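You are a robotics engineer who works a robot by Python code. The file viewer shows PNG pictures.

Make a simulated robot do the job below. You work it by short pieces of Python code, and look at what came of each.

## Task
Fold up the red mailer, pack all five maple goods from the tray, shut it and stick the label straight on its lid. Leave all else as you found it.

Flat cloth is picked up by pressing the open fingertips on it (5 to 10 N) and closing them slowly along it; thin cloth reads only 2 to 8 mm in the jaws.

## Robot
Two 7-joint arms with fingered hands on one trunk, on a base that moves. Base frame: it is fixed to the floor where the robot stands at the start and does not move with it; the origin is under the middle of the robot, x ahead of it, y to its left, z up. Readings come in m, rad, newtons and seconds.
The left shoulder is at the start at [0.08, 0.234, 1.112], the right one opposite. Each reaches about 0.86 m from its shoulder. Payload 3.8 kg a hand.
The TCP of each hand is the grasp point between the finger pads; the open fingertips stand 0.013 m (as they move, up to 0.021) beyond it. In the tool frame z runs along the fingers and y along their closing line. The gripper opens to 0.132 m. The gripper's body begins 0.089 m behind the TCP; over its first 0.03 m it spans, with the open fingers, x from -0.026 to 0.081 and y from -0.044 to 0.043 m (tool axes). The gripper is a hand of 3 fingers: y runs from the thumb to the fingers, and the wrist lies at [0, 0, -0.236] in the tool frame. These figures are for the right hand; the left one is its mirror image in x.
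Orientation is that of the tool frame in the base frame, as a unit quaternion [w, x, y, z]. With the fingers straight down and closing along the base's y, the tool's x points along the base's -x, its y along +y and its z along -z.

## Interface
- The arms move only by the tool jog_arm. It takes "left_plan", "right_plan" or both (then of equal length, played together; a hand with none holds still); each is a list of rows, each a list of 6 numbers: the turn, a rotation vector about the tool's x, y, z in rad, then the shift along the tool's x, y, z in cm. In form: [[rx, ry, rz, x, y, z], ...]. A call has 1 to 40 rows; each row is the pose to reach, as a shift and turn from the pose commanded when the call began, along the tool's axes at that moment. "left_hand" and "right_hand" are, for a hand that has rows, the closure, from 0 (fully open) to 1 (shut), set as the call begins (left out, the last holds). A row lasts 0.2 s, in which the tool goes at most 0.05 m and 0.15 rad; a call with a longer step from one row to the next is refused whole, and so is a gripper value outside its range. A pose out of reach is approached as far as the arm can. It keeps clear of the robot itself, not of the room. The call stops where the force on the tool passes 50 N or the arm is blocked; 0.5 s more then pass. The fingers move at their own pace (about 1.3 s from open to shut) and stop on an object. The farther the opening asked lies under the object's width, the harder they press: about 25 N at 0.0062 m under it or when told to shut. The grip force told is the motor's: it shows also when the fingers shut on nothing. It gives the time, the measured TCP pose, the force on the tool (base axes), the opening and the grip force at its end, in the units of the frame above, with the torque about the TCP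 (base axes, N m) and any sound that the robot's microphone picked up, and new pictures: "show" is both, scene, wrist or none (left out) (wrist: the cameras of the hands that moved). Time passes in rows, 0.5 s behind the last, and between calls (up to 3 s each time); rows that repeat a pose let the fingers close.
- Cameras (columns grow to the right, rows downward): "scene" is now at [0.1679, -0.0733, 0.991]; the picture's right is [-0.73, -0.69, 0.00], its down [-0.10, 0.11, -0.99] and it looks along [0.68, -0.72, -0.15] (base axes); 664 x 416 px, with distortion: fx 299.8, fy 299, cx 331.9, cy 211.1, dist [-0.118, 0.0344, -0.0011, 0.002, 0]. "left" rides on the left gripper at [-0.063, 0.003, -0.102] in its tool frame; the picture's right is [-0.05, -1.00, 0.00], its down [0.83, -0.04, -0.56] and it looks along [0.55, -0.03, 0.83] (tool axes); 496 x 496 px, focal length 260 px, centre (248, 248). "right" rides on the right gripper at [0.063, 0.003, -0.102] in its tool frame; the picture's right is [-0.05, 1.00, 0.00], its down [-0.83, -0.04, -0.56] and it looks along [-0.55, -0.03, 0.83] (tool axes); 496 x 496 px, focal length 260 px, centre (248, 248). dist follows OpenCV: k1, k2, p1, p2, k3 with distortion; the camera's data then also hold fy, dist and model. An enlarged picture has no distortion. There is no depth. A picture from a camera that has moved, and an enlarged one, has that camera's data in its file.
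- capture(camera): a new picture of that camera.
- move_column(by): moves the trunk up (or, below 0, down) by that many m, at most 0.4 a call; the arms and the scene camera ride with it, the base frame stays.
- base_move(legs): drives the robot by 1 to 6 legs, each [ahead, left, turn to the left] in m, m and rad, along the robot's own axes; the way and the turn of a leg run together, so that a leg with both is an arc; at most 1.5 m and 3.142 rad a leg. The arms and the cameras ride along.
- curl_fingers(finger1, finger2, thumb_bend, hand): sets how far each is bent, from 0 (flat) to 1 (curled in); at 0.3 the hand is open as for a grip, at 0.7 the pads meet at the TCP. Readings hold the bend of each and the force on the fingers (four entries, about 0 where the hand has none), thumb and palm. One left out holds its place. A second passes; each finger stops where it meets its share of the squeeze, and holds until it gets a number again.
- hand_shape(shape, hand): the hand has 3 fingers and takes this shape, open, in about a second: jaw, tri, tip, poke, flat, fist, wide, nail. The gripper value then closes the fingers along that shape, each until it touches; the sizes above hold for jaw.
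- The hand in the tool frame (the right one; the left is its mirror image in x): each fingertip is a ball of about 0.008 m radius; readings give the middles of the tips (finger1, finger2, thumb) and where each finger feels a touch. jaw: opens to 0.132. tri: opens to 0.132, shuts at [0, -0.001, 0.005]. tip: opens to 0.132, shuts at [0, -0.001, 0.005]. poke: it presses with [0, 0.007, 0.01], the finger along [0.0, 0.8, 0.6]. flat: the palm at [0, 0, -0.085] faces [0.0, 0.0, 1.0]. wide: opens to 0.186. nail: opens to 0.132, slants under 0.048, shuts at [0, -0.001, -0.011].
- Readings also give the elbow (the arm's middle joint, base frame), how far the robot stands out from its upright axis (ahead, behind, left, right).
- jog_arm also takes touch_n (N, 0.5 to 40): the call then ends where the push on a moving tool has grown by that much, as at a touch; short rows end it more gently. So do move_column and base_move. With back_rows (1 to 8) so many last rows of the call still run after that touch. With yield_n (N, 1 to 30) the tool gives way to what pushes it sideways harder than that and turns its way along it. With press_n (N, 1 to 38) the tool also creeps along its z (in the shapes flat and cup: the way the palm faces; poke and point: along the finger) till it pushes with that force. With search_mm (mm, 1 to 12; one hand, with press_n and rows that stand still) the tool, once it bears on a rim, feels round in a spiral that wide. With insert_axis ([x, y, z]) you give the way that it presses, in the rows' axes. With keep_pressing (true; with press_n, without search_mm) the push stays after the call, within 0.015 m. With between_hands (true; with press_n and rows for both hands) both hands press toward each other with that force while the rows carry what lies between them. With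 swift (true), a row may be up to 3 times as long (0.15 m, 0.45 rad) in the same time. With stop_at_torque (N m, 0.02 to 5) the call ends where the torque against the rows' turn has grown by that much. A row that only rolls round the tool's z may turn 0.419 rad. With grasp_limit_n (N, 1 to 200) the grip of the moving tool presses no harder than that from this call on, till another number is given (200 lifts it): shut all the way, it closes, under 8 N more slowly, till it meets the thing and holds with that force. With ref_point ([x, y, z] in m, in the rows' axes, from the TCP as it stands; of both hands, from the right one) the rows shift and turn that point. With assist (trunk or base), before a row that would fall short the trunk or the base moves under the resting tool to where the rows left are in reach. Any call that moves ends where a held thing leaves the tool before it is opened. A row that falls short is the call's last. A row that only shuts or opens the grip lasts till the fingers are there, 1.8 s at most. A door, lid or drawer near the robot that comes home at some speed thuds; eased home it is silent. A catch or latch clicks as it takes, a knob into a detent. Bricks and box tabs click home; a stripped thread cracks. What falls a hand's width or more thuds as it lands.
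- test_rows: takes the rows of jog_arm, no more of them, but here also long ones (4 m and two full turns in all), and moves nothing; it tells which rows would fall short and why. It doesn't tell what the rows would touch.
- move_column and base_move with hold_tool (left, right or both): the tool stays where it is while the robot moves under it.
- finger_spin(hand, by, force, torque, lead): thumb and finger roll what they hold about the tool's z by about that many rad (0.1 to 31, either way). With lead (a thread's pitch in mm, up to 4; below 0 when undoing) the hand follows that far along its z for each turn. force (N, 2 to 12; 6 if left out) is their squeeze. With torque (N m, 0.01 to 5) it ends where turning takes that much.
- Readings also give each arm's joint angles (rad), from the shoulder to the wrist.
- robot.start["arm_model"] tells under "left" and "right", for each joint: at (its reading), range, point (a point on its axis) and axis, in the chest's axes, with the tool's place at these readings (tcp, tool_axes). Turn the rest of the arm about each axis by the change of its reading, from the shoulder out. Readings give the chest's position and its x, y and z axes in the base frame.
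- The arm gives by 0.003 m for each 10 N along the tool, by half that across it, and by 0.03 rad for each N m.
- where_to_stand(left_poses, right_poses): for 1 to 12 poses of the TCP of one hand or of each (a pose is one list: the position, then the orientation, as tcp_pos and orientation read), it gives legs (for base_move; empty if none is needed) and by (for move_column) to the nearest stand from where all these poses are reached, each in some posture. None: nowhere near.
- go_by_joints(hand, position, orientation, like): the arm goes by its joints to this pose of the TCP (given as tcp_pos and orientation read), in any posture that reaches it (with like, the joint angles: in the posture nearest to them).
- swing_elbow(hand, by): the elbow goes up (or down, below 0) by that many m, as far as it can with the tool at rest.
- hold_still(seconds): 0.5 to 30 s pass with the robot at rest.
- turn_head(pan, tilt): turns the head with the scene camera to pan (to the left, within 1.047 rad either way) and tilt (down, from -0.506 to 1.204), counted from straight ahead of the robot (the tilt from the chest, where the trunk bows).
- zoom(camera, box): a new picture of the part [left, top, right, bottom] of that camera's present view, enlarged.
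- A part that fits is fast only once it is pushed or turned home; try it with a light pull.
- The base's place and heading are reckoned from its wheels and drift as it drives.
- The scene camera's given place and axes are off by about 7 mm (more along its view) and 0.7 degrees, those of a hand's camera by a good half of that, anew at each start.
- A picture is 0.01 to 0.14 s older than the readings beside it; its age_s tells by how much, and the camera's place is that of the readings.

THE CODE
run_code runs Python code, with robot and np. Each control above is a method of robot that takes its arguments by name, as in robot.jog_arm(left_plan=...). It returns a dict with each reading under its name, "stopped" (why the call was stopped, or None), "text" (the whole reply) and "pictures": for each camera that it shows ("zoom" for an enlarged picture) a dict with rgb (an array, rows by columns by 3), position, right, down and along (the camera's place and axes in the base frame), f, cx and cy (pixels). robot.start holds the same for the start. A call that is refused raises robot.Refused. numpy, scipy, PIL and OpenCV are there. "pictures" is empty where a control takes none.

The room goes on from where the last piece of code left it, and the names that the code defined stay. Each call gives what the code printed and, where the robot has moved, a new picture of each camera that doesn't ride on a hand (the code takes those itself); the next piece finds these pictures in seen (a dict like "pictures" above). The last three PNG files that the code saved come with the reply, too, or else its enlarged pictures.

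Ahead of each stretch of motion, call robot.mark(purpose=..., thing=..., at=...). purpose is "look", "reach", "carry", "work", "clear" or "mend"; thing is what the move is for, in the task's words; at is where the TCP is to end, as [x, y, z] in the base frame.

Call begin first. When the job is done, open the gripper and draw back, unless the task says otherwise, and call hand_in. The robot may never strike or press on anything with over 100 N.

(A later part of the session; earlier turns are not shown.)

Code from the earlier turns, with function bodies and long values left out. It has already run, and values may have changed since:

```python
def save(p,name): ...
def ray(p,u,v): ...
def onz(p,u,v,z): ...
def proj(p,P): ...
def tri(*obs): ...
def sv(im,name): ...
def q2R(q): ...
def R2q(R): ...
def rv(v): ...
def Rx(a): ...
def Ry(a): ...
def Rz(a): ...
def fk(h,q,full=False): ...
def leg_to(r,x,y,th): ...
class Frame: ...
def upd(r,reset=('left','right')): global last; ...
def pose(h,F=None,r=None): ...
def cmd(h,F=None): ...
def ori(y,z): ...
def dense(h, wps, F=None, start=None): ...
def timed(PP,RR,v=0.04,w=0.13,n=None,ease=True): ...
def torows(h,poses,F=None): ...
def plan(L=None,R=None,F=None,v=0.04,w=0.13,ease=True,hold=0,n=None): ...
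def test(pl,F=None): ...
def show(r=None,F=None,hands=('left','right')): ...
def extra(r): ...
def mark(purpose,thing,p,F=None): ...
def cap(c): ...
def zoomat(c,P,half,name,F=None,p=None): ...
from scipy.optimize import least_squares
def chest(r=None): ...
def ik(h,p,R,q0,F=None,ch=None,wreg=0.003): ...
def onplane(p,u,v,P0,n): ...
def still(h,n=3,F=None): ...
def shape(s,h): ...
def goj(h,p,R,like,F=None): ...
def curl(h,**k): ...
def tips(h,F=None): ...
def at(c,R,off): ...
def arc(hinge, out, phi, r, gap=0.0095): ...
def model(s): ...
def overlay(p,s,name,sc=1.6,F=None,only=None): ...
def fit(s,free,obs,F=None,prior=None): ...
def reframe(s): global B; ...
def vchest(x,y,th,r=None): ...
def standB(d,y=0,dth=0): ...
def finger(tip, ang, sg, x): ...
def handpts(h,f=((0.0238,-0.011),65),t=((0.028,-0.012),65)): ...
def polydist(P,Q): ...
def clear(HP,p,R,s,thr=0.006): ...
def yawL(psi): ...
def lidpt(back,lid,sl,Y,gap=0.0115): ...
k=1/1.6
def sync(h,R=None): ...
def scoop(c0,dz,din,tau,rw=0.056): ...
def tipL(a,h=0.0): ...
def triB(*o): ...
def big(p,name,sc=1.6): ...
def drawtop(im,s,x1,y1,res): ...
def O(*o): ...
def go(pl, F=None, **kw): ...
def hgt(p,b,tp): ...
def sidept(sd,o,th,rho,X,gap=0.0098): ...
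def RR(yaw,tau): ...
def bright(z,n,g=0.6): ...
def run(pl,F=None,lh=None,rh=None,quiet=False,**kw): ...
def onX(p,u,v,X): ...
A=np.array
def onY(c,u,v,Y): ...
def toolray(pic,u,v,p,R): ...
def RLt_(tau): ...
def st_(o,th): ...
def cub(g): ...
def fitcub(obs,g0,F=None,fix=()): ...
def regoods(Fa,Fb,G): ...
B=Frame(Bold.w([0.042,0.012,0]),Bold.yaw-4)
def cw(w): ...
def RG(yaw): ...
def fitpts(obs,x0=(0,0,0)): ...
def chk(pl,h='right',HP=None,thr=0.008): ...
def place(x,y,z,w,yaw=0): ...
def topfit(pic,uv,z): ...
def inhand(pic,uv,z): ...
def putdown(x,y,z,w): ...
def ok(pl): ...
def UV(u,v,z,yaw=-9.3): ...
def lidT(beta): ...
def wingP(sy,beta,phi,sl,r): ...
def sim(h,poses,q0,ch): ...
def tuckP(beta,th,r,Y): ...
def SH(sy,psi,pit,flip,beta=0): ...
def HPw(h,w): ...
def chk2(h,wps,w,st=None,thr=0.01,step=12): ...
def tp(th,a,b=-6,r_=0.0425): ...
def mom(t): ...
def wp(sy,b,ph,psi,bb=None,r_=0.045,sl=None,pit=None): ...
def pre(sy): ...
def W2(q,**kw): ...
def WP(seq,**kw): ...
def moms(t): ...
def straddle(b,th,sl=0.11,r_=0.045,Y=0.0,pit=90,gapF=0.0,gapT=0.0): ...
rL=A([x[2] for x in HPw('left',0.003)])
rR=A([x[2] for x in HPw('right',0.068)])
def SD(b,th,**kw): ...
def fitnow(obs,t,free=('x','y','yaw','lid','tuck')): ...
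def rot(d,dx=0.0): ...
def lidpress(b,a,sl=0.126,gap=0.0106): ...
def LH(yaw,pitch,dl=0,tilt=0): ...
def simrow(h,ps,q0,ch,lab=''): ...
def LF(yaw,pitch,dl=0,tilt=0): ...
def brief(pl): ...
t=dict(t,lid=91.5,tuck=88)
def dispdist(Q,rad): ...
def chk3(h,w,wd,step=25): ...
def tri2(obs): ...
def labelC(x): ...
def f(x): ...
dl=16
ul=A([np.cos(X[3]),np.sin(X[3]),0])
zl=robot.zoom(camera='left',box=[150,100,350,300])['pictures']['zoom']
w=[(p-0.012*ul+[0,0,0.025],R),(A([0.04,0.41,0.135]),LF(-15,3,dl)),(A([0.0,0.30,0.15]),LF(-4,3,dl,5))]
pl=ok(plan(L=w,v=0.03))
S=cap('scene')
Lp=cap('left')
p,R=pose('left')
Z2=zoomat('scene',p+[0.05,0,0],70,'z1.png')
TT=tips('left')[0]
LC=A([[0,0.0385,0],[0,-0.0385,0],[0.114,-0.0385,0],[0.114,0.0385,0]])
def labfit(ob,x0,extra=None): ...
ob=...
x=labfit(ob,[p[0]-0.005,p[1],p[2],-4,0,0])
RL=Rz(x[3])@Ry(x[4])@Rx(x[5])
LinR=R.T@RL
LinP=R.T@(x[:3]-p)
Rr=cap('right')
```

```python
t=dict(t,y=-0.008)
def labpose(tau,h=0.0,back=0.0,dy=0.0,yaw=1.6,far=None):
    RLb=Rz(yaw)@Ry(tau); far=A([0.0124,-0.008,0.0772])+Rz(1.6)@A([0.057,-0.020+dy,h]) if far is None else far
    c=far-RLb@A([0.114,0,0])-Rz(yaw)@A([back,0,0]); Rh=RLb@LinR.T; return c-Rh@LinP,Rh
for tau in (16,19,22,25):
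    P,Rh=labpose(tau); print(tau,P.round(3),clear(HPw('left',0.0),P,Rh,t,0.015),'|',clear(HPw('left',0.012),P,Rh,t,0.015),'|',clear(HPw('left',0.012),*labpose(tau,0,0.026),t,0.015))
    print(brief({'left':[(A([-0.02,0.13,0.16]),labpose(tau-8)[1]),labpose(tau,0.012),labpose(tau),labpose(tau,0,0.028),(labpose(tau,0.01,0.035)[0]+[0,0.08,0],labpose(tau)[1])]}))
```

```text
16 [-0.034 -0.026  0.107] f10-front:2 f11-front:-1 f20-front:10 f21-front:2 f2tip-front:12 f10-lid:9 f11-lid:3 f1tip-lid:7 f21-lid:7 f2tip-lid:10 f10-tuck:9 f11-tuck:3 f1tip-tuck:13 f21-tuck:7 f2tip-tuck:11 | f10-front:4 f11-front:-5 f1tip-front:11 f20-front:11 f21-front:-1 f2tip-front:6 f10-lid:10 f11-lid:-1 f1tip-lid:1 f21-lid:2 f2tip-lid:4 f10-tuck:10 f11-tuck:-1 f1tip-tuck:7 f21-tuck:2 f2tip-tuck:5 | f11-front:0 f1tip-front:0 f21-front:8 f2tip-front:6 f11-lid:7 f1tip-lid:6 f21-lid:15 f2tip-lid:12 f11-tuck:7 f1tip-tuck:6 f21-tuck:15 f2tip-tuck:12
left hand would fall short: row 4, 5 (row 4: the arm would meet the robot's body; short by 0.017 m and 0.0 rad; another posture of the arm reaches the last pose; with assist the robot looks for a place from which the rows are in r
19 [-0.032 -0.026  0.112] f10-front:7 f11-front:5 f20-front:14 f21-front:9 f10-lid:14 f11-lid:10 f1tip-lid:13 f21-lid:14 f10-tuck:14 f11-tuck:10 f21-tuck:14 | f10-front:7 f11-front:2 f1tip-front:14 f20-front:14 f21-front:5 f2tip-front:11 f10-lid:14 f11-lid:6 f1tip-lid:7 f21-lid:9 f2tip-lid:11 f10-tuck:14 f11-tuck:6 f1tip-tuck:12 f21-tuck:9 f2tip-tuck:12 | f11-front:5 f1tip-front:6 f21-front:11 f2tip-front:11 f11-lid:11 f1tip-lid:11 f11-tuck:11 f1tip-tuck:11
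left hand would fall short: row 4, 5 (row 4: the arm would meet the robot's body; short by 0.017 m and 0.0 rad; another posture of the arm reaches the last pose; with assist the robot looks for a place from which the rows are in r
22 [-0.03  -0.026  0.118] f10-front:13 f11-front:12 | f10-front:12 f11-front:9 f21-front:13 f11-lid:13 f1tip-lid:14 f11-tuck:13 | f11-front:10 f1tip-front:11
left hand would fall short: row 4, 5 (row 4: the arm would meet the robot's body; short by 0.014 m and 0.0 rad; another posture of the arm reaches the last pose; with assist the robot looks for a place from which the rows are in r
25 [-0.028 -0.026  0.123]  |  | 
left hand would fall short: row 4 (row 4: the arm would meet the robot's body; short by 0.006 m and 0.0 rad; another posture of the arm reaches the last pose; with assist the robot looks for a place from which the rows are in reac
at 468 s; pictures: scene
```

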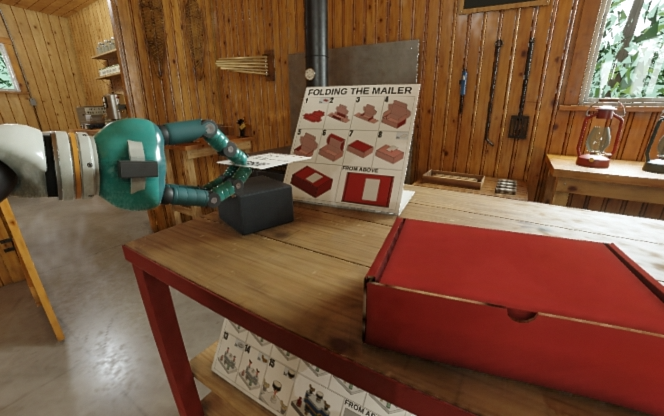

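```python
tau=21
P,Rh=labpose(tau)
for dyaw,dp in ((0,12),(-12,0),(-12,8),(-20,5),(-20,12)):
    Rw=Rz(dyaw)@Ry(dp)@Rh; Pw=P+[-0.028,0,-0.002]
    print(dyaw,dp,clear(HPw('left',0.012),Pw,Rw,t,0.015),brief({'left':[(A([-0.02,0.13,0.16]),labpose(tau-8)[1]),labpose(tau,0.012),labpose(tau),(Pw,Rw),(Pw+[0,0.08,0.02],Rw),(A([-0.05,0.25,0.17]),Rw)]}))
```

```text
0 12 f11-front:13 f1tip-front:12 left hand would fall short: row 6 (row 6: joint 4, 7 at its end (1 is at the shoulder); short by 0.125 m and 0.0 rad; another posture of the arm reaches the last pose; with assist the robot looks for a place from which the rows ar
-12 0 f11-front:6 f1tip-front:7 f21-front:15 f2tip-front:14 f11-lid:12 f1tip-lid:13 f11-tuck:12 f1tip-tuck:13 left hand would fall short: row 6 (row 6: joint 3, 4 at its end (1 is at the shoulder); short by 0.174 m and 0.0 rad; another posture of the arm reaches the last pose; with assist the robot looks for a place from which the rows ar
-12 8 f11-front:10 f1tip-front:10 every row is in reach
-20 5 f11-front:7 f1tip-front:8 f11-lid:13 f1tip-lid:14 f11-tuck:13 f1tip-tuck:14 every row is in reach
-20 12 f11-front:11 f1tip-front:11 every row is in reach
at 468 s; pictures: scene
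```

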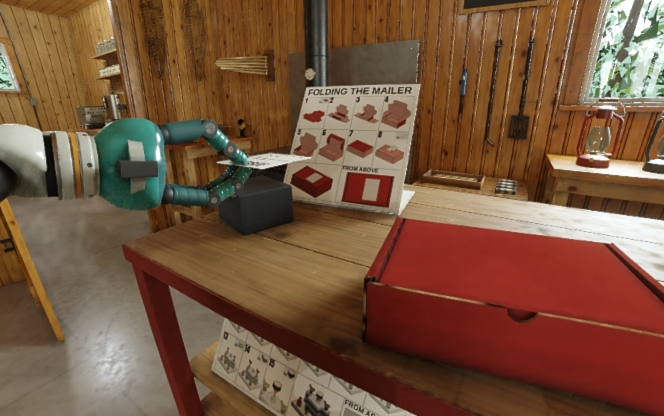

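```python
Rpr=Rz(1.6)@SH(-1,0,88,0,4); Ppr=A([0.0595,-0.0265,0.094])
wL=[(A([-0.02,0.13,0.16]),labpose(tau-8)[1]),(labpose(tau,0.03)[0]+[0,0.025,0],labpose(tau)[1]),labpose(tau,0.012)]
wR=[(A([0.035,-0.13,0.16]),SH(-1,2,68,0,4)),(Ppr+[0,-0.02,0.045],Rpr),(Ppr+[0,0,0.038],Rpr)]
pl=plan(L=wL,R=wR,v=0.03)
HL_,HR_=HPw('left',0.0),HPw('right',0.02); dm=[]
for (a,Ra),(b,Rb_) in zip(pl['left'],pl['right']):
    QL=A([a+Ra@q for _,q,_ in HL_]); QR=A([b+Rb_@q for _,q,_ in HR_]); Lb=a+Ra@LinP+LC@(Ra@LinR).T
    dm.append((round(float((np.linalg.norm(QL[:,None]-QR[None],axis=2)-rL[:,None]-rR[None]).min()),3),round(float((polydist(QR,Lb)-rR).min()),3),round(float(Lb[:,2].min()),3)))
print(dm); ok(pl)
mark('carry','label',labpose(tau)[0])
r=run(pl,rh=1.0)
Rr=cap('right'); overlay(Rr,t,'r.png',only=['lid','front','aR','aL']); Lp=cap('left'); overlay(Lp,t,'l.png',only=['lid','front','aR','aL'])
```

```text
[(0.45, 0.428, 0.146), (0.409, 0.387, 0.146), (0.369, 0.345, 0.145), (0.328, 0.304, 0.143), (0.288, 0.262, 0.141), (0.249, 0.219, 0.138), (0.21, 0.176, 0.134), (0.168, 0.134, 0.13), (0.129, 0.091, 0.125), (0.091, 0.05, 0.119), (0.056, 0.016, 0.111), (0.026, 0.01, 0.099), (0.021, 0.017, 0.089)]
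13 rows: every row is in reach
left fingertips at the last pose, as now bent (base frame): [[0.523, -0.621, 0.983], [0.518, -0.645, 0.985], [0.525, -0.632, 0.996]]
right fingertips at the last pose, as now bent (base frame): [[0.641, -0.613, 0.99], [0.643, -0.637, 0.989], [0.579, -0.631, 0.986]]
t 471.3 stopped: None sound: None
  left p [-0.0319 -0.0236  0.1302] z [ 0.85 -0.29 -0.43] y [-0.46 -0.02 -0.89] F [0.  0.3 0.6] w 0.0 gf 7.8 ff [3.6, 3.2, 0.1, 0.1, 6.7, 0.1] j [ 1.97  0.52 -1.96  2.24  0.34 -1.45 -0.71]
  right p [ 0.0605 -0.0261  0.1322] z [ 0.07  0.04 -1.  ] y [1.   0.02 0.07] F [ 0.3 -0.5  0.3] w 0.0 gf 25.0 ff [0.0, 0.1, 0.0, 0.0, 0.0, 0.0] j [ 2.06  0.56 -1.94  1.23 -0.98  1.14 -2.31]
   > left_touch: [[-0.0105, -0.0008, 0.0043], [0.0116, 0.0002, 0.0033], [-0.0005, -0.0005, 0.0045]]
   > left joints allow a turn about the tool's z of: [3.316, -5.061]
   > right joints allow a turn about the tool's z of: [5.585, -0.698]
at 472 s; pictures: scene, r.png, l.png
```

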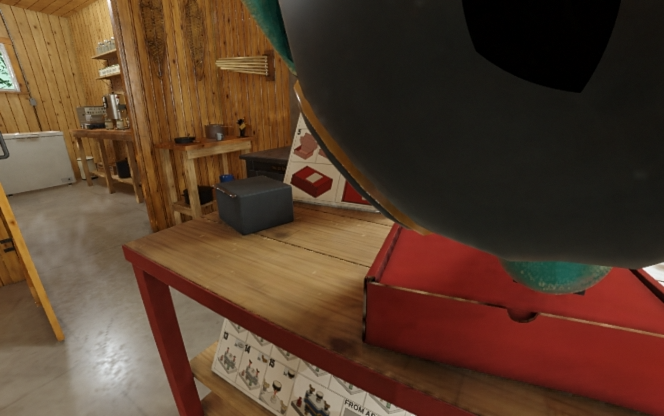

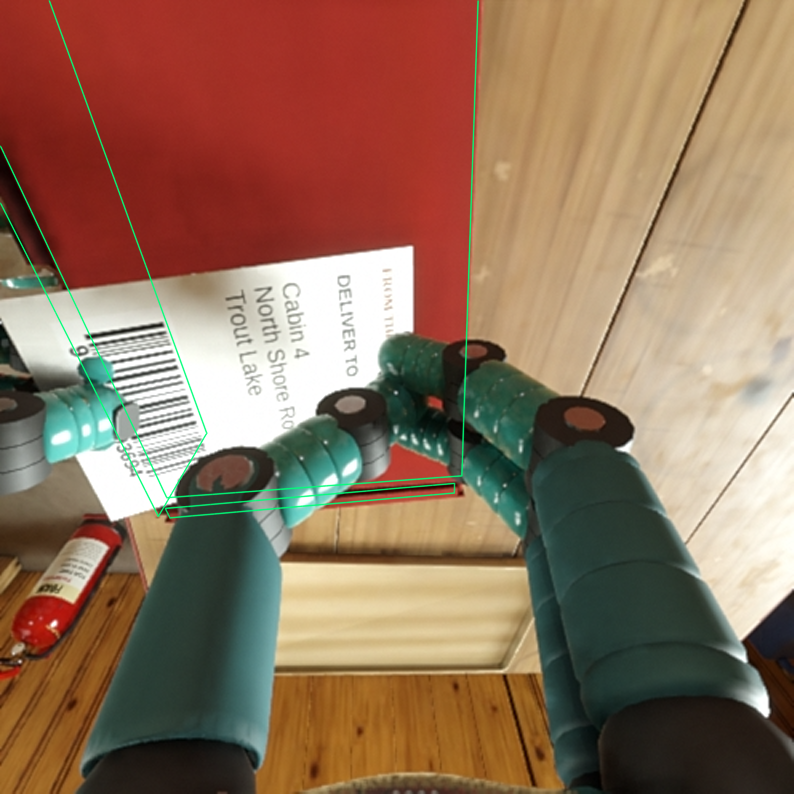

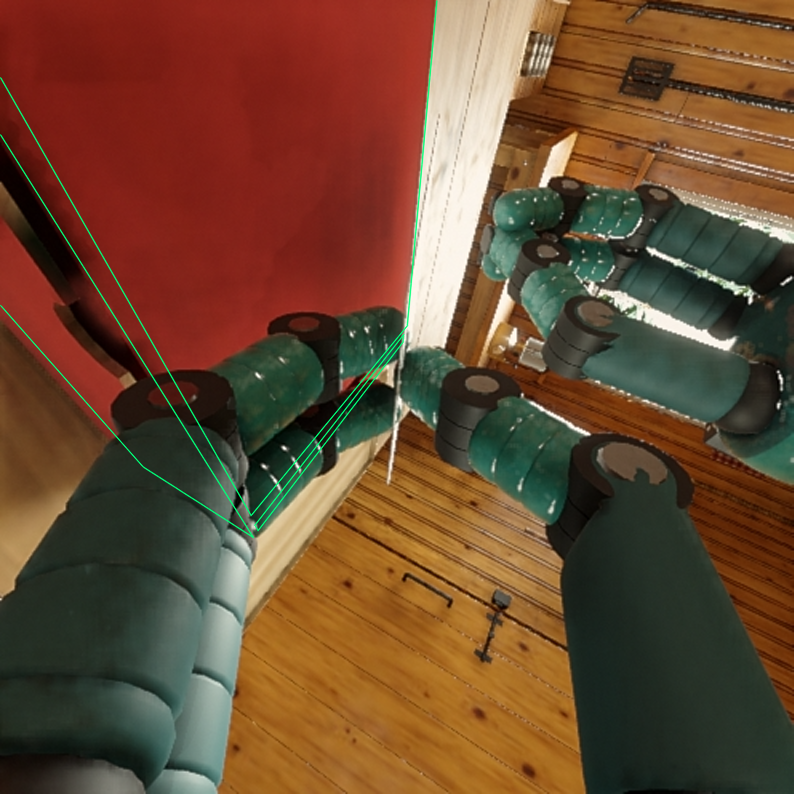

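```python
p,R=pose('left'); RLn=R@LinR; Lb=p+R@LinP+LC@RLn.T; print(Lb.round(4)); print((proj(Rr,B.w(Lb))*1.6).round(0))
zr=robot.zoom(camera='right',box=[180,60,340,220])['pictures']['zoom']; save(zr,'z1.png')
def onplane(pic,u,v,P0,n):
    o,d=ray(B.cam(pic),u,v); return o+d*((P0-o)@n)/(d@n)
n=RLn[:,2]; Q=A([onplane(Rr,u*k,v*k,Lb[0],n) for u,v in [(413,246),(0,298),(413,330),(108,521)]]); print(Q.round(4))
ang=lambda a,b: round(float(np.degrees(np.arctan2(b[1]-a[1],b[0]-a[0]))),1)
print('label long edge',ang(Q[1],Q[0]),'far edge',ang(Q[2],Q[0])-90)
E=A([onz(B.cam(Rr),u*k,v*k,0.0765) for u,v in [(479,0),(467,338),(340,507),(462,496)]]); print(E.round(4),'lid back',ang(E[1],E[0])-90,'side',ang(E[2],E[3]))
```

```text
[[-0.0383  0.0114  0.1322]
 [-0.0368 -0.0656  0.1325]
 [ 0.0694 -0.0637  0.0911]
 [ 0.068   0.0133  0.0909]]
[[-27. 261.]
 [107. 500.]
 [415. 408.]
 [409. 210.]]
[[ 0.0691  0.002   0.0905]
 [-0.037   0.0022  0.1318]
 [ 0.0689 -0.0284  0.091 ]
 [-0.0391 -0.0743  0.1335]]
label long edge -0.1 far edge -0.4000000000000057
[[ 0.0902  0.0671  0.0765]
 [ 0.0933 -0.0392  0.0765]
 [ 0.0304 -0.1334  0.0765]
 [ 0.0962 -0.1313  0.0765]] lid back 1.5999999999999943 side 1.8
at 474 s; pictures: z1.png
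```

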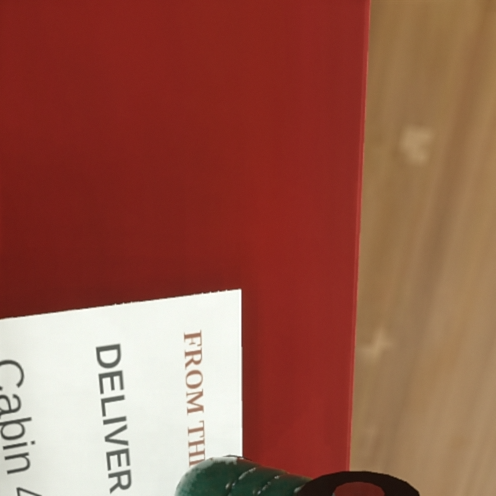

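```python
TL_=tips('left')[0]; TR_=tips('right')[0]
print('left tips in Rr',(proj(Rr,B.w(TL_))*1.6).round(0).tolist(),'right tips in Rr',(proj(Rr,B.w(TR_))*1.6).round(0).tolist())
print('left tips in Lp',(proj(Lp,B.w(TL_))*1.6).round(0).tolist(),'right tips in Lp',(proj(Lp,B.w(TR_))*1.6).round(0).tolist())
print('label in Lp',(proj(Lp,B.w(Lb))*1.6).round(0).tolist())
x=labfit([(Rr,3,413*k,246*k),(Rr,1,108*k,521*k),(Lp,1,388*k,484*k),(Lp,3,438*k,115*k)],[*(Lb[:2].mean(0)),1.0,21,0])
```

```text
left tips in Rr [[92.0, 341.0], [96.0, 414.0], [86.0, 397.0]] right tips in Rr [[402.0, 339.0], [408.0, 407.0], [397.0, 377.0]]
left tips in Lp [[385.0, 345.0], [377.0, 414.0], [424.0, 386.0]] right tips in Lp [[504.0, 225.0], [492.0, 272.0], [498.0, 254.0]]
label in Lp [[406.0, 306.0], [391.0, 477.0], [419.0, 285.0], [437.0, 118.0]]
[-0.0272 -0.0375  0.1493  7.568  40.17   33.4084] [5.2 2.7 1.7 6.6]
at 477 s; pictures: scene
```

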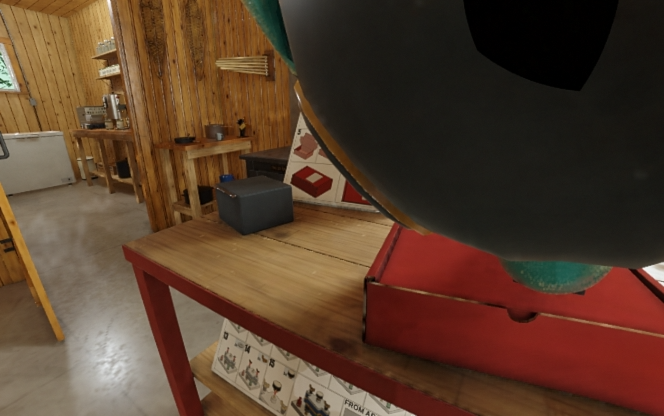

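```python
Pq,Rq=labpose(tau,-0.0015,dy=0.007,yaw=3.5)
Ppr=A([0.0585,-0.0205,0.094])
mark('carry','label',Pq)
r=run(ok(plan(L=[(labpose(tau,0.006,dy=0.007,yaw=3.5)[0],Rq),(Pq,Rq)],R=[(Ppr+[0,0,0.025],Rpr),(Ppr+[0,0,0.012],Rpr)],v=0.01)))
Rr=cap('right'); big(Rr,'r.png'); Lp=cap('left'); big(Lp,'l.png')
p,R=pose('left'); RLn=R@LinR; Lb=p+R@LinP+LC@RLn.T; print(Lb.round(4))
```

```text
4 rows: every row is in reach
left fingertips at the last pose, as now bent (base frame): [[0.522, -0.618, 0.969], [0.518, -0.641, 0.972], [0.524, -0.628, 0.982]]
right fingertips at the last pose, as now bent (base frame): [[0.61, -0.61, 0.963], [0.614, -0.633, 0.963], [0.609, -0.622, 0.964]]
t 478.9 stopped: None sound: None
  left p [-0.0317 -0.0205  0.1156] z [ 0.86 -0.26 -0.43] y [-0.45 -0.03 -0.89] F [ 0.1 -0.1  0.3] w 0.0 gf 8.3 ff [3.6, 3.2, 0.0, 0.1, 6.7, 0.0] j [ 1.93  0.49 -1.97  2.22  0.33 -1.49 -0.69]
  right p [ 0.0589 -0.0211  0.105 ] z [ 0.07  0.04 -1.  ] y [1.   0.02 0.07] F [ 0.1 -0.5 -0.3] w 0.0 gf 24.6 ff [0.0, 0.0, 0.0, 0.0, 0.0, 0.0] j [ 2.04  0.53 -1.98  1.23 -0.98  1.08 -2.3 ]
   > left_touch: [[-0.0111, -0.001, 0.004], [0.0117, 0.0, 0.0049], [0.0002, -0.0006, 0.004]]
   > left joints allow a turn about the tool's z of: [3.316, -5.061]
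   > right joints allow a turn about the tool's z of: [5.585, -0.698]
[[-0.0392  0.0142  0.1177]
 [-0.0351 -0.0627  0.1177]
 [ 0.0711 -0.0571  0.0768]
 [ 0.067   0.0198  0.0767]]
at 480 s; pictures: scene, r.png, l.png
```

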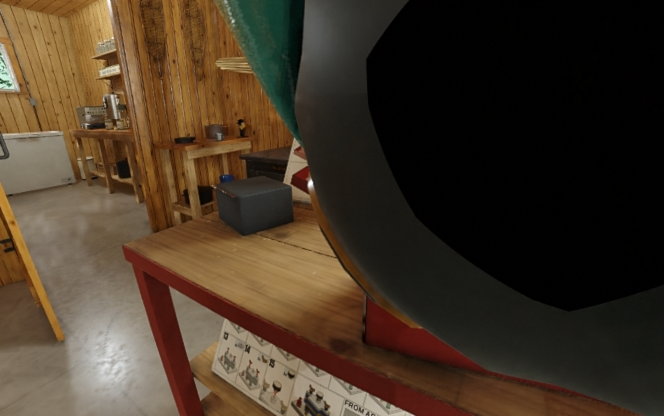

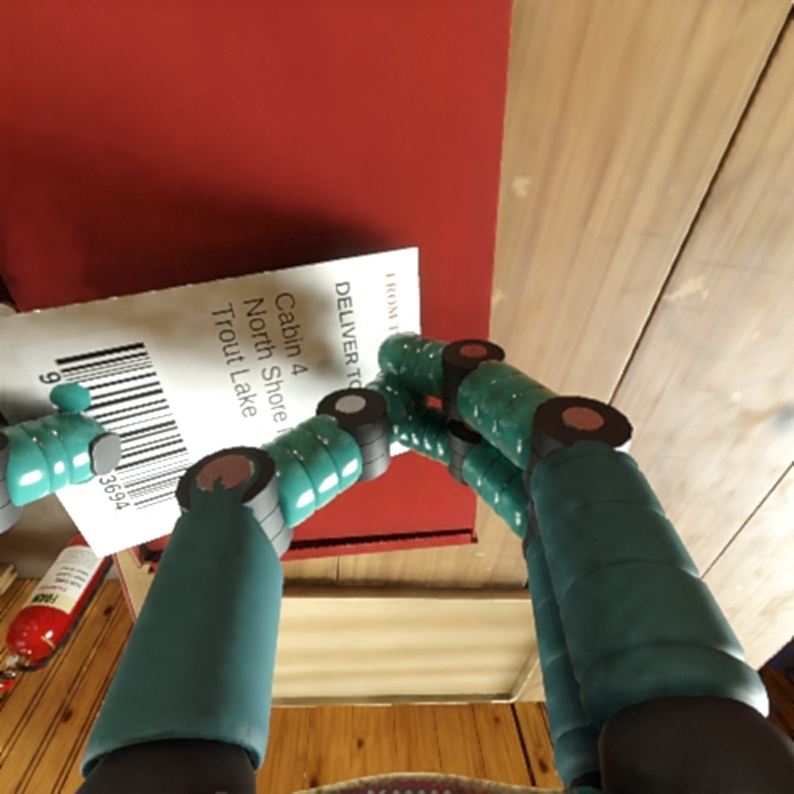

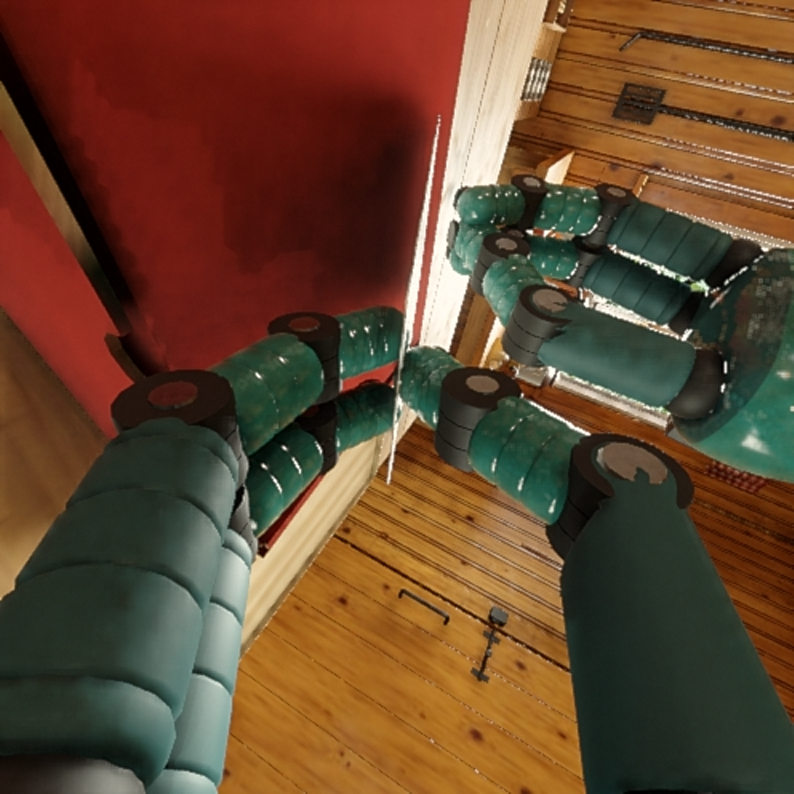

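```python
n=RLn[:,2]; Q=A([onplane(Rr,u*k,v*k,Lb[0]+[0,0,0.002],n) for u,v in [(417,247),(0,316),(421,338),(98,559)]]); print(Q.round(4))
print('label long edge',ang(Q[1],Q[0]),'far edge',ang(Q[2],Q[0])-90)
E=A([onz(B.cam(Rr),u*k,v*k,0.0765) for u,v in [(513,0),(489,338),(290,558),(475,542)]]); print(E.round(4),'lid back',ang(E[1],E[0])-90,'side',ang(E[2],E[3]))
mark('work','label',Ppr)
r=run(plan(R=[(Ppr+[0,0,-0.007],Rpr)],v=0.003,ease=False),touch_n=4)
show(hands=('left',))
Rr=cap('right'); big(Rr,'r.png'); Lp=cap('left'); big(Lp,'l.png')
```

```text
[[ 0.0671  0.0097  0.0789]
 [-0.031   0.0064  0.1167]
 [ 0.0684 -0.0205  0.079 ]
 [-0.0375 -0.0712  0.1209]]
label long edge 2.0 far edge 2.5
[[ 0.091   0.0662  0.0765]
 [ 0.093  -0.0229  0.0765]
 [ 0.0053 -0.1331  0.0765]
 [ 0.0958 -0.1311  0.0765]] lid back 1.2999999999999972 side 1.3
t 482.3 stopped: stopped in row 7 (right hand): the force on the tool changed by as much as was asked; the commanded pose now lies on the row's line, as far along as the tool got sound: None
  right p [ 0.0585 -0.021   0.0904] z [ 0.07  0.04 -1.  ] y [1.   0.02 0.07] F [1.3 0.6 0.8] w 0.0 gf 25.1 ff [0.1, 0.1, 0.0, 0.1, 0.0, 0.1] j [ 2.01  0.52 -1.98  1.23 -1.    1.06 -2.29]
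   > left_touch: [[-0.0112, 0.0002, 0.0056], [0.0126, 0.0014, 0.0046], [0.0005, 0.0, 0.0034]]
   > right joints allow a turn about the tool's z of: [5.585, -0.698]
   > stopped in row 7 (right hand): the force on the tool changed by as much as was asked; the commanded pose now lies on the row's line, as far along as the tool got
sync right [ 0.0006 -0.001  -0.0003]
t 482.3 stopped: stopped in row 7 (right hand): the force on the tool changed by as much as was asked; the commanded pose now lies on the row's line, as far along as the tool got sound: None
  left p [-0.032  -0.0206  0.1155] z [ 0.86 -0.26 -0.44] y [-0.46 -0.03 -0.89] F [-1.   0.2  0.5] w 0.0 gf 8.2 ff [3.8, 2.9, 0.1, 0.0, 6.5, 0.0] j [ 1.93  0.49 -1.96  2.22  0.33 -1.49 -0.69]
at 483 s; pictures: scene, r.png, l.png
```

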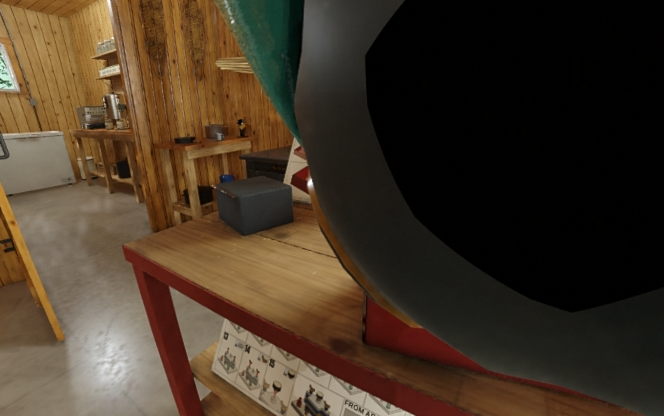

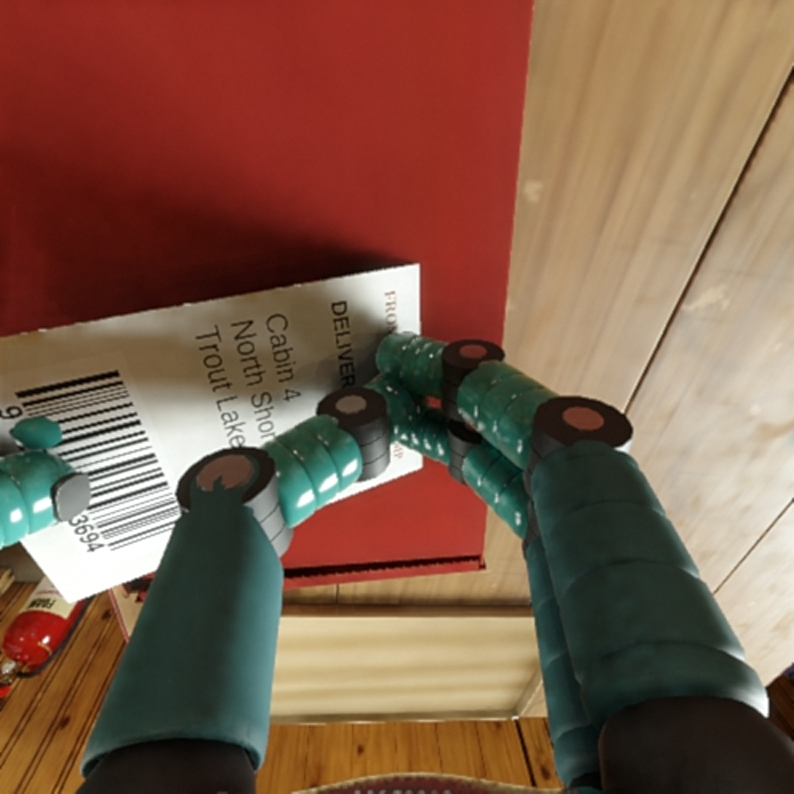

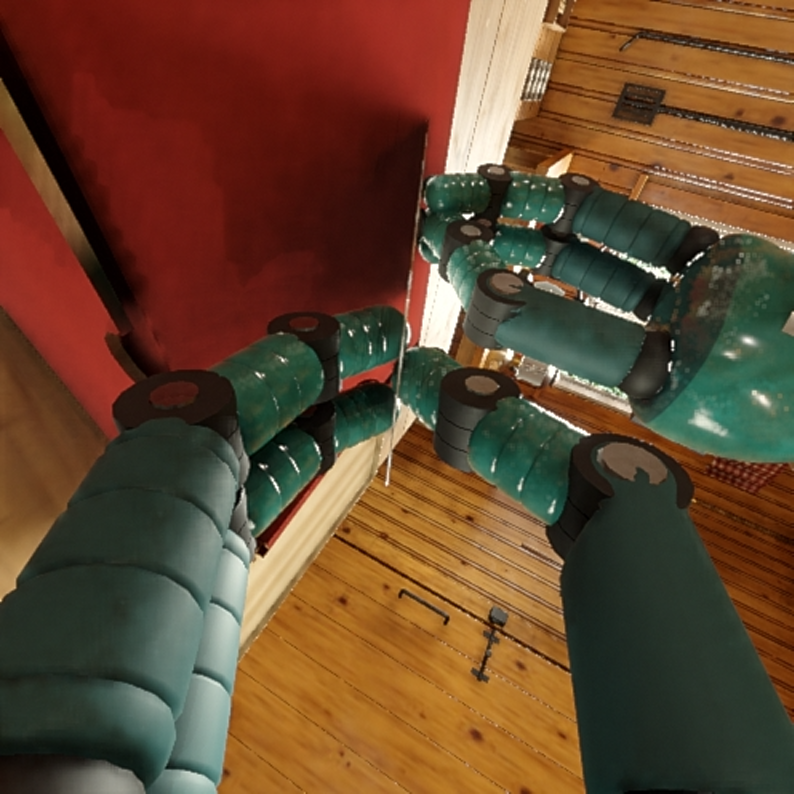

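```python
pr,Rr_=cmd('right')
r=run(plan(R=[(pr,Rr_)],hold=2),press_n=3,keep_pressing=True)
p,R=cmd('left')
Rw=Rz(-12)@Ry(9)@R; Pw=p+Rz(2)@A([-0.029,0,-0.002])
w=[(p+[-0.003,0,0.002],Ry(1)@R),(p+Rz(2)@A([-0.016,0,0.001]),Rz(-6)@Ry(5)@R),(Pw,Rw)]
pl=ok(plan(L=w,v=0.008,w=0.06))
chk2('left',w,0.012,t,thr=0.005,step=60)
```

```text
t 486.4 stopped: None sound: None
  right p [ 0.059  -0.0208  0.0899] z [ 0.07  0.04 -1.  ] y [1.   0.02 0.07] F [ 0.1 -0.2  2.1] w 0.0 gf 25.3 ff [0.1, 0.0, 0.0, 0.0, 0.0, 0.0] j [ 2.01  0.52 -1.98  1.23 -1.    1.06 -2.29]
   > left_touch: [[-0.011, -0.0017, 0.0047], [0.0122, 0.0, 0.0044], [0.0001, -0.0018, 0.0038]]
   > right joints allow a turn about the tool's z of: [5.585, -0.698]
sync right [ 0.0003 -0.0006 -0.0023]
6 rows: every row is in reach
left fingertips at the last pose, as now bent (base frame): [[0.494, -0.621, 0.967], [0.486, -0.643, 0.969], [0.496, -0.632, 0.98]]
at 486 s; pictures: scene
```

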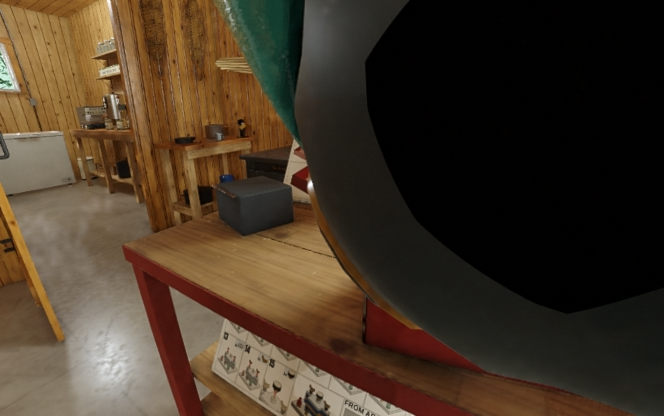

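```python
mark('clear','label',Pw)
r=run(plan(L=[(p,R)],hold=1),lh=cw(0.012),grasp_limit_n=200)
r=run(ok(plan(L=w,v=0.008,w=0.06)))
show(hands=('right',))
Rr=cap('right'); big(Rr,'r.png'); Lp=cap('left'); big(Lp,'l.png')
```

```text
t 488.0 stopped: None sound: None
  left p [-0.0318 -0.0205  0.1157] z [ 0.86 -0.26 -0.43] y [-0.46 -0.03 -0.89] F [-0.3 -0.4 -0.2] w 0.0125 gf 0.0 ff [0.0, 0.3, 0.0, 0.1, 0.1, 0.1] j [ 1.93  0.49 -1.97  2.22  0.33 -1.49 -0.69]
   > left joints allow a turn about the tool's z of: [3.316, -5.061]
6 rows: every row is in reach
left fingertips at the last pose, as now bent (base frame): [[0.49, -0.621, 0.959], [0.481, -0.643, 0.963], [0.502, -0.633, 0.985]]
t 489.8 stopped: None sound: None
  left p [-0.0615 -0.0219  0.1152] z [ 0.72 -0.42 -0.56] y [-0.58  0.1  -0.81] F [-0.8  0.5  0.6] w 0.0123 gf 0.0 ff [0.0, 0.0, 0.0, 0.0, 0.0, 0.0] j [ 1.97  0.65 -1.97  2.33  0.32 -1.19 -0.8 ]
   > left joints allow a turn about the tool's z of: [3.316, -5.236]
t 489.8 stopped: None sound: None
  right p [ 0.0587 -0.0213  0.0869] z [ 0.07  0.04 -1.  ] y [1.   0.03 0.07] F [ 0.4 -0.4  1.6] w 0.0 gf 25.5 ff [0.0, 0.0, 0.0, 0.1, 0.1, 0.0] j [ 2.    0.52 -1.98  1.23 -1.    1.05 -2.29]
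at 491 s; pictures: scene, r.png, l.png
```

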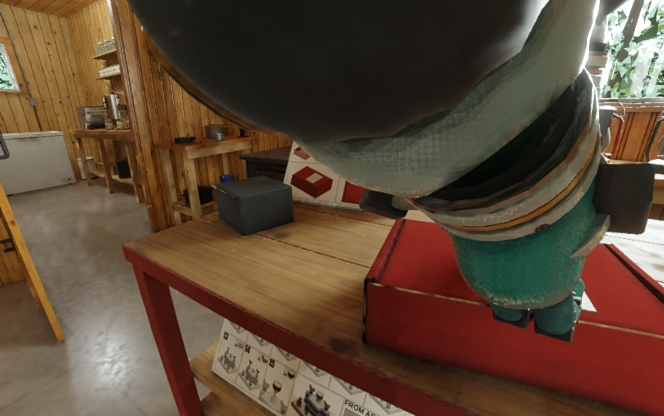

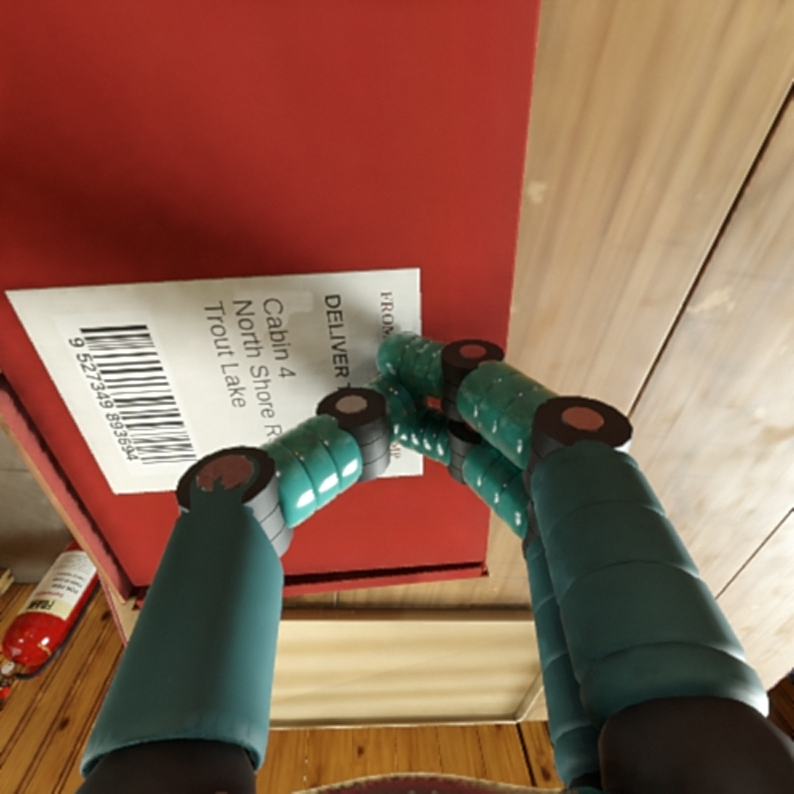

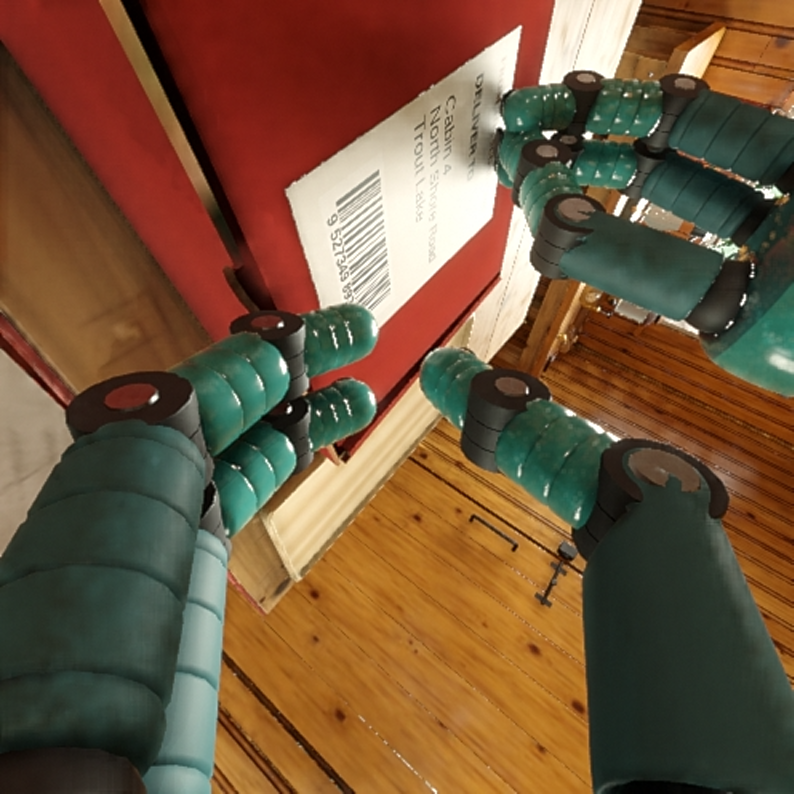

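```python
zl_=lambda X_:0.0755-(0.092-X_)*0.03
Q=A([onz(B.cam(Rr),u*k,v*k,z) for (u,v),z in zip([(6,291),(114,493),(422,474),(420,268)],(0.0725,0.0725,0.075,0.075))]); print(Q.round(4),Q.mean(0))
print('long',ang(Q[0],Q[3]),ang(Q[1],Q[2]),'short',ang(Q[1],Q[0])-90,ang(Q[2],Q[3])-90)
E=A([onz(B.cam(Rr),u*k,v*k,0.0765) for u,v in [(539,0),(509,338),(285,591),(488,574)]]); print(E.round(4),'lid back',ang(E[1],E[0])-90,'side',ang(E[2],E[3]))
p,R=cmd('left')
for wl in ([(p+[0.005,0.08,0.025],Rz(-8)@R),(A([-0.04,0.25,0.18]),Rz(-20)@R)],[(p+[0.005,0.08,0.025],Rz(-5)@R),(A([-0.03,0.24,0.18]),Rz(-10)@Ry(-5)@R)]):
    print(brief(plan(L=wl))); chk2('left',wl,0.012,t,thr=0.01,step=40)
```

```text
[[-0.0473  0.0058  0.0725]
 [-0.0464 -0.0699  0.0725]
 [ 0.0676 -0.0681  0.075 ]
 [ 0.0667  0.0078  0.075 ]] [ 0.0101 -0.0311  0.0737]
long 1.0 0.9 short 0.7000000000000028 0.7000000000000028
[[ 0.0915  0.0625  0.0765]
 [ 0.0939 -0.0141  0.0765]
 [ 0.007  -0.1297  0.0765]
 [ 0.0975 -0.1285  0.0765]] lid back 1.7999999999999972 side 0.8
left hand would fall short: row 9 (row 9: joint 7 at its end (1 is at the shoulder); short by 0.008 m and 0.035 rad; another posture of the arm reaches the last pose; with assist the robot looks for a place from which the rows are
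   near [-0.06  -0.023  0.112] f11-front:10 f1tip-front:10
every row is in reach
   near [-0.06  -0.023  0.112] f11-front:10 f1tip-front:10
at 493 s; pictures: scene
```

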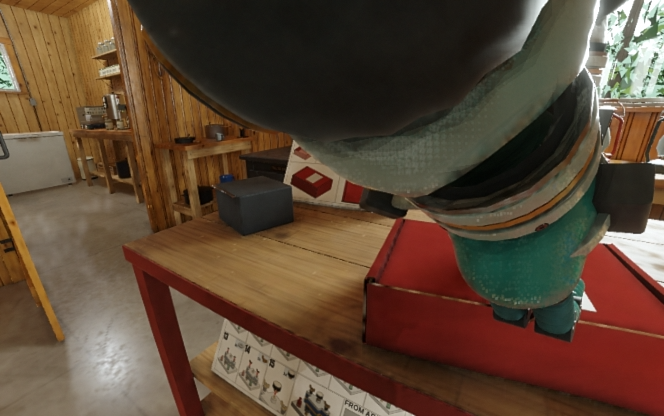

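```python
mark('clear','label',wl[-1][0])
r=run(ok(plan(L=wl)),lh=cw(0.07))
mark('look','label',wl[-1][0])
r=robot.turn_head(pan=-0.1,tilt=0.45); upd(r,())
sync('right'); pr,Rr_=cmd('right'); print(pr,pose('right')[0])
mark('work','label',pr)
r=run(plan(R=[(pr,Rr_)],hold=4),press_n=10)
S=cap('scene'); big(S,'s.png')
```

```text
8 rows: every row is in reach
left fingertips at the last pose, as now bent (base frame): [[0.506, -0.356, 1.026], [0.493, -0.377, 1.03], [0.513, -0.37, 1.054]]
t 495.8 stopped: None sound: None
  left p [-0.0315  0.2418  0.1814] z [ 0.67 -0.54 -0.5 ] y [-0.49  0.18 -0.85] F [ 0.4  1.3 -0.6] w 0.0688 gf 0.1 ff [0.0, 0.0, 0.0, 0.0, 0.0, 0.0] j [ 2.04  1.77 -2.25  2.34  0.2  -0.17 -1.52]
   > left joints allow a turn about the tool's z of: [1.745, -6.283]
sync right [-0.0002  0.0002 -0.0028]
[ 0.0587 -0.0214  0.0854] [ 0.059  -0.0209  0.0869]
t 499.1 stopped: None sound: None
  right p [ 0.0599 -0.0205  0.0866] z [ 0.07  0.04 -1.  ] y [1.   0.03 0.07] F [-0.9 -0.9  8.6] w 0.0 gf 24.9 ff [0.0, 0.0, 0.1, 0.0, 0.0, 0.1] j [ 1.98  0.5  -1.98  1.21 -1.    1.06 -2.3 ]
   > right joints allow a turn about the tool's z of: [5.585, -0.698]
sync right [ 0.0005  0.0004 -0.0049]
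at 499 s; pictures: scene, s.png
```

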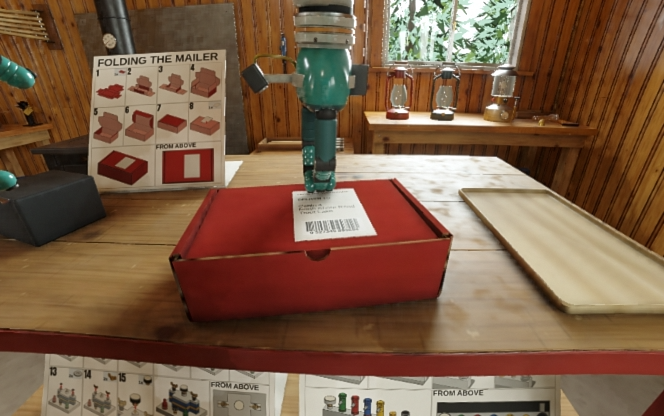

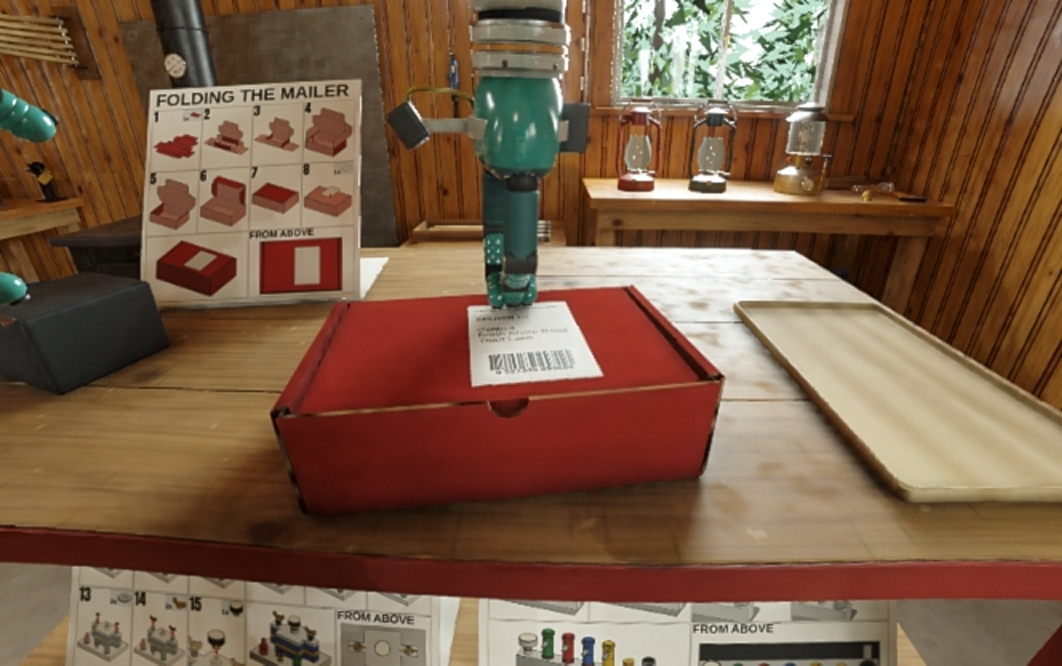

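```python
Rv=Rz(1.2)@SH(-1,0,90,0,-1.5)
def dab(x,y,rh=None,N=12,z0=0.0885):
    p,R=pose('right'); pc,Rc=cmd('right')
    w=[(A([pc[0],pc[1],0.097]),Rc),(A([(pc[0]+x)/2,(pc[1]+y)/2,0.101]),Rv),(A([x,y,0.096]),Rv),(A([x,y,z0]),Rv)]
    mark('work','label',A([x,y,0.085]))
    r=run(ok(plan(R=w,v=0.016)),rh=rh,quiet=True)
    r=run(plan(R=[(A([x,y,z0]),Rv)],hold=6),press_n=N)
    return r
r=dab(0.010,-0.026,z0=0.086)
Rr=cap('right'); big(Rr,'r.png')
```

```text
6 rows: every row is in reach
right fingertips at the last pose, as now bent (base frame): [[0.56, -0.618, 0.944], [0.564, -0.642, 0.944], [0.561, -0.63, 0.946]]
t 502.6 stopped: None sound: None
  right p [ 0.01   -0.0258  0.0844] z [-0.03  0.   -1.  ] y [ 1.    0.02 -0.03] F [ 0.7 -0.9  9.9] w 0.0 gf 24.8 ff [0.0, 0.0, 0.0, 0.1, 0.0, 0.0] j [ 2.01  0.54 -1.97  1.35 -0.99  1.11 -2.21]
   > right joints allow a turn about the tool's z of: [5.585, -0.873]
sync right [-0.0003 -0.0001 -0.0071]
at 503 s; pictures: scene, r.png
```

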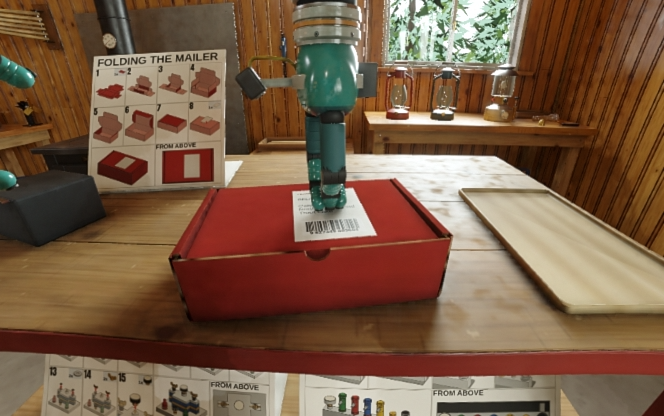

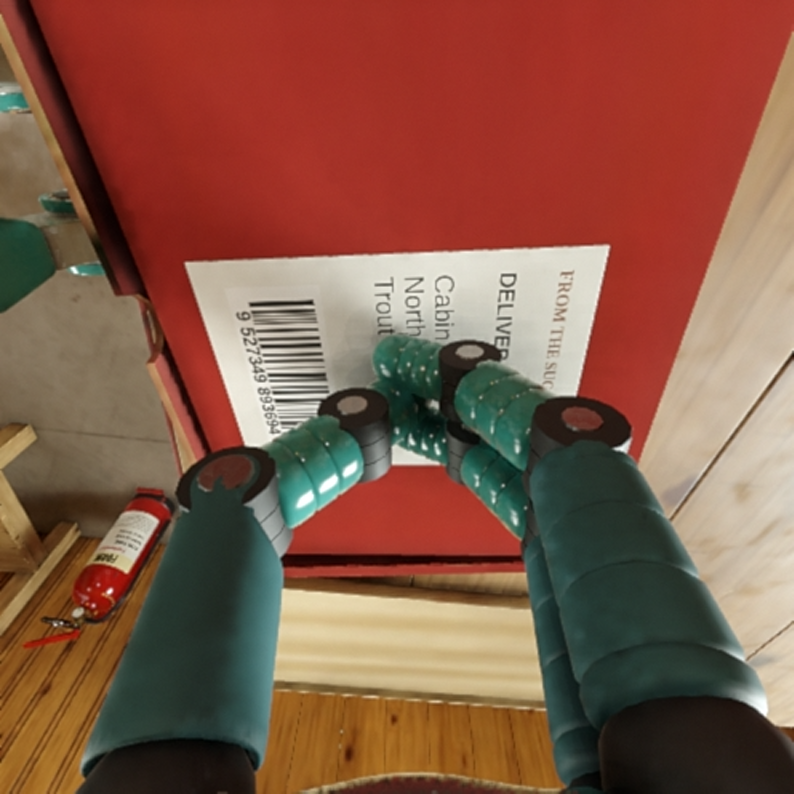

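```python
r=dab(0.010,-0.008,rh=cw(0.066),N=16,z0=0.086)
r=dab(0.011,-0.044,N=16,z0=0.086)
Rr=cap('right'); big(Rr,'r.png')
```

```text
5 rows: every row is in reach
right fingertips at the last pose, as now bent (base frame): [[0.558, -0.6, 0.944], [0.562, -0.624, 0.944], [0.56, -0.612, 0.946]]
t 506.1 stopped: None sound: None
  right p [ 0.01   -0.0071  0.0885] z [-0. -0. -1.] y [ 1.    0.02 -0.  ] F [-3.5 -1.8 15.7] w 0.0647 gf 0.1 ff [7.5, 8.4, 0.0, 0.1, 0.0, 0.0] j [ 2.02  0.5  -1.96  1.34 -1.    1.11 -2.17]
   > right_touch: [[0.011, 0.0413, 0.0137], [-0.0119, 0.0406, 0.0141], -]
   > right joints allow a turn about the tool's z of: [5.585, -0.873]
sync right [-0.0008  0.0003 -0.006 ]
6 rows: every row is in reach
right fingertips at the last pose, as now bent (base frame): [[0.602, -0.633, 0.941], [0.604, -0.656, 0.941], [0.521, -0.652, 0.944]]
t 509.8 stopped: None sound: None
  right p [ 0.0121 -0.0454  0.0867] z [-0.  0. -1.] y [ 1.    0.01 -0.  ] F [-1.5 -3.8 18.2] w 0.065 gf 0.1 ff [11.6, 6.5, 0.1, 0.0, 0.1, 0.1] j [ 2.    0.6  -1.96  1.4  -1.04  1.1  -2.2 ]
   > right_touch: [[0.0117, 0.0418, 0.0145], [-0.0111, 0.0407, 0.0147], -]
   > right joints allow a turn about the tool's z of: [5.585, -0.873]
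sync right [-0.0007 -0.0006 -0.0065]
at 510 s; pictures: scene, r.png
```

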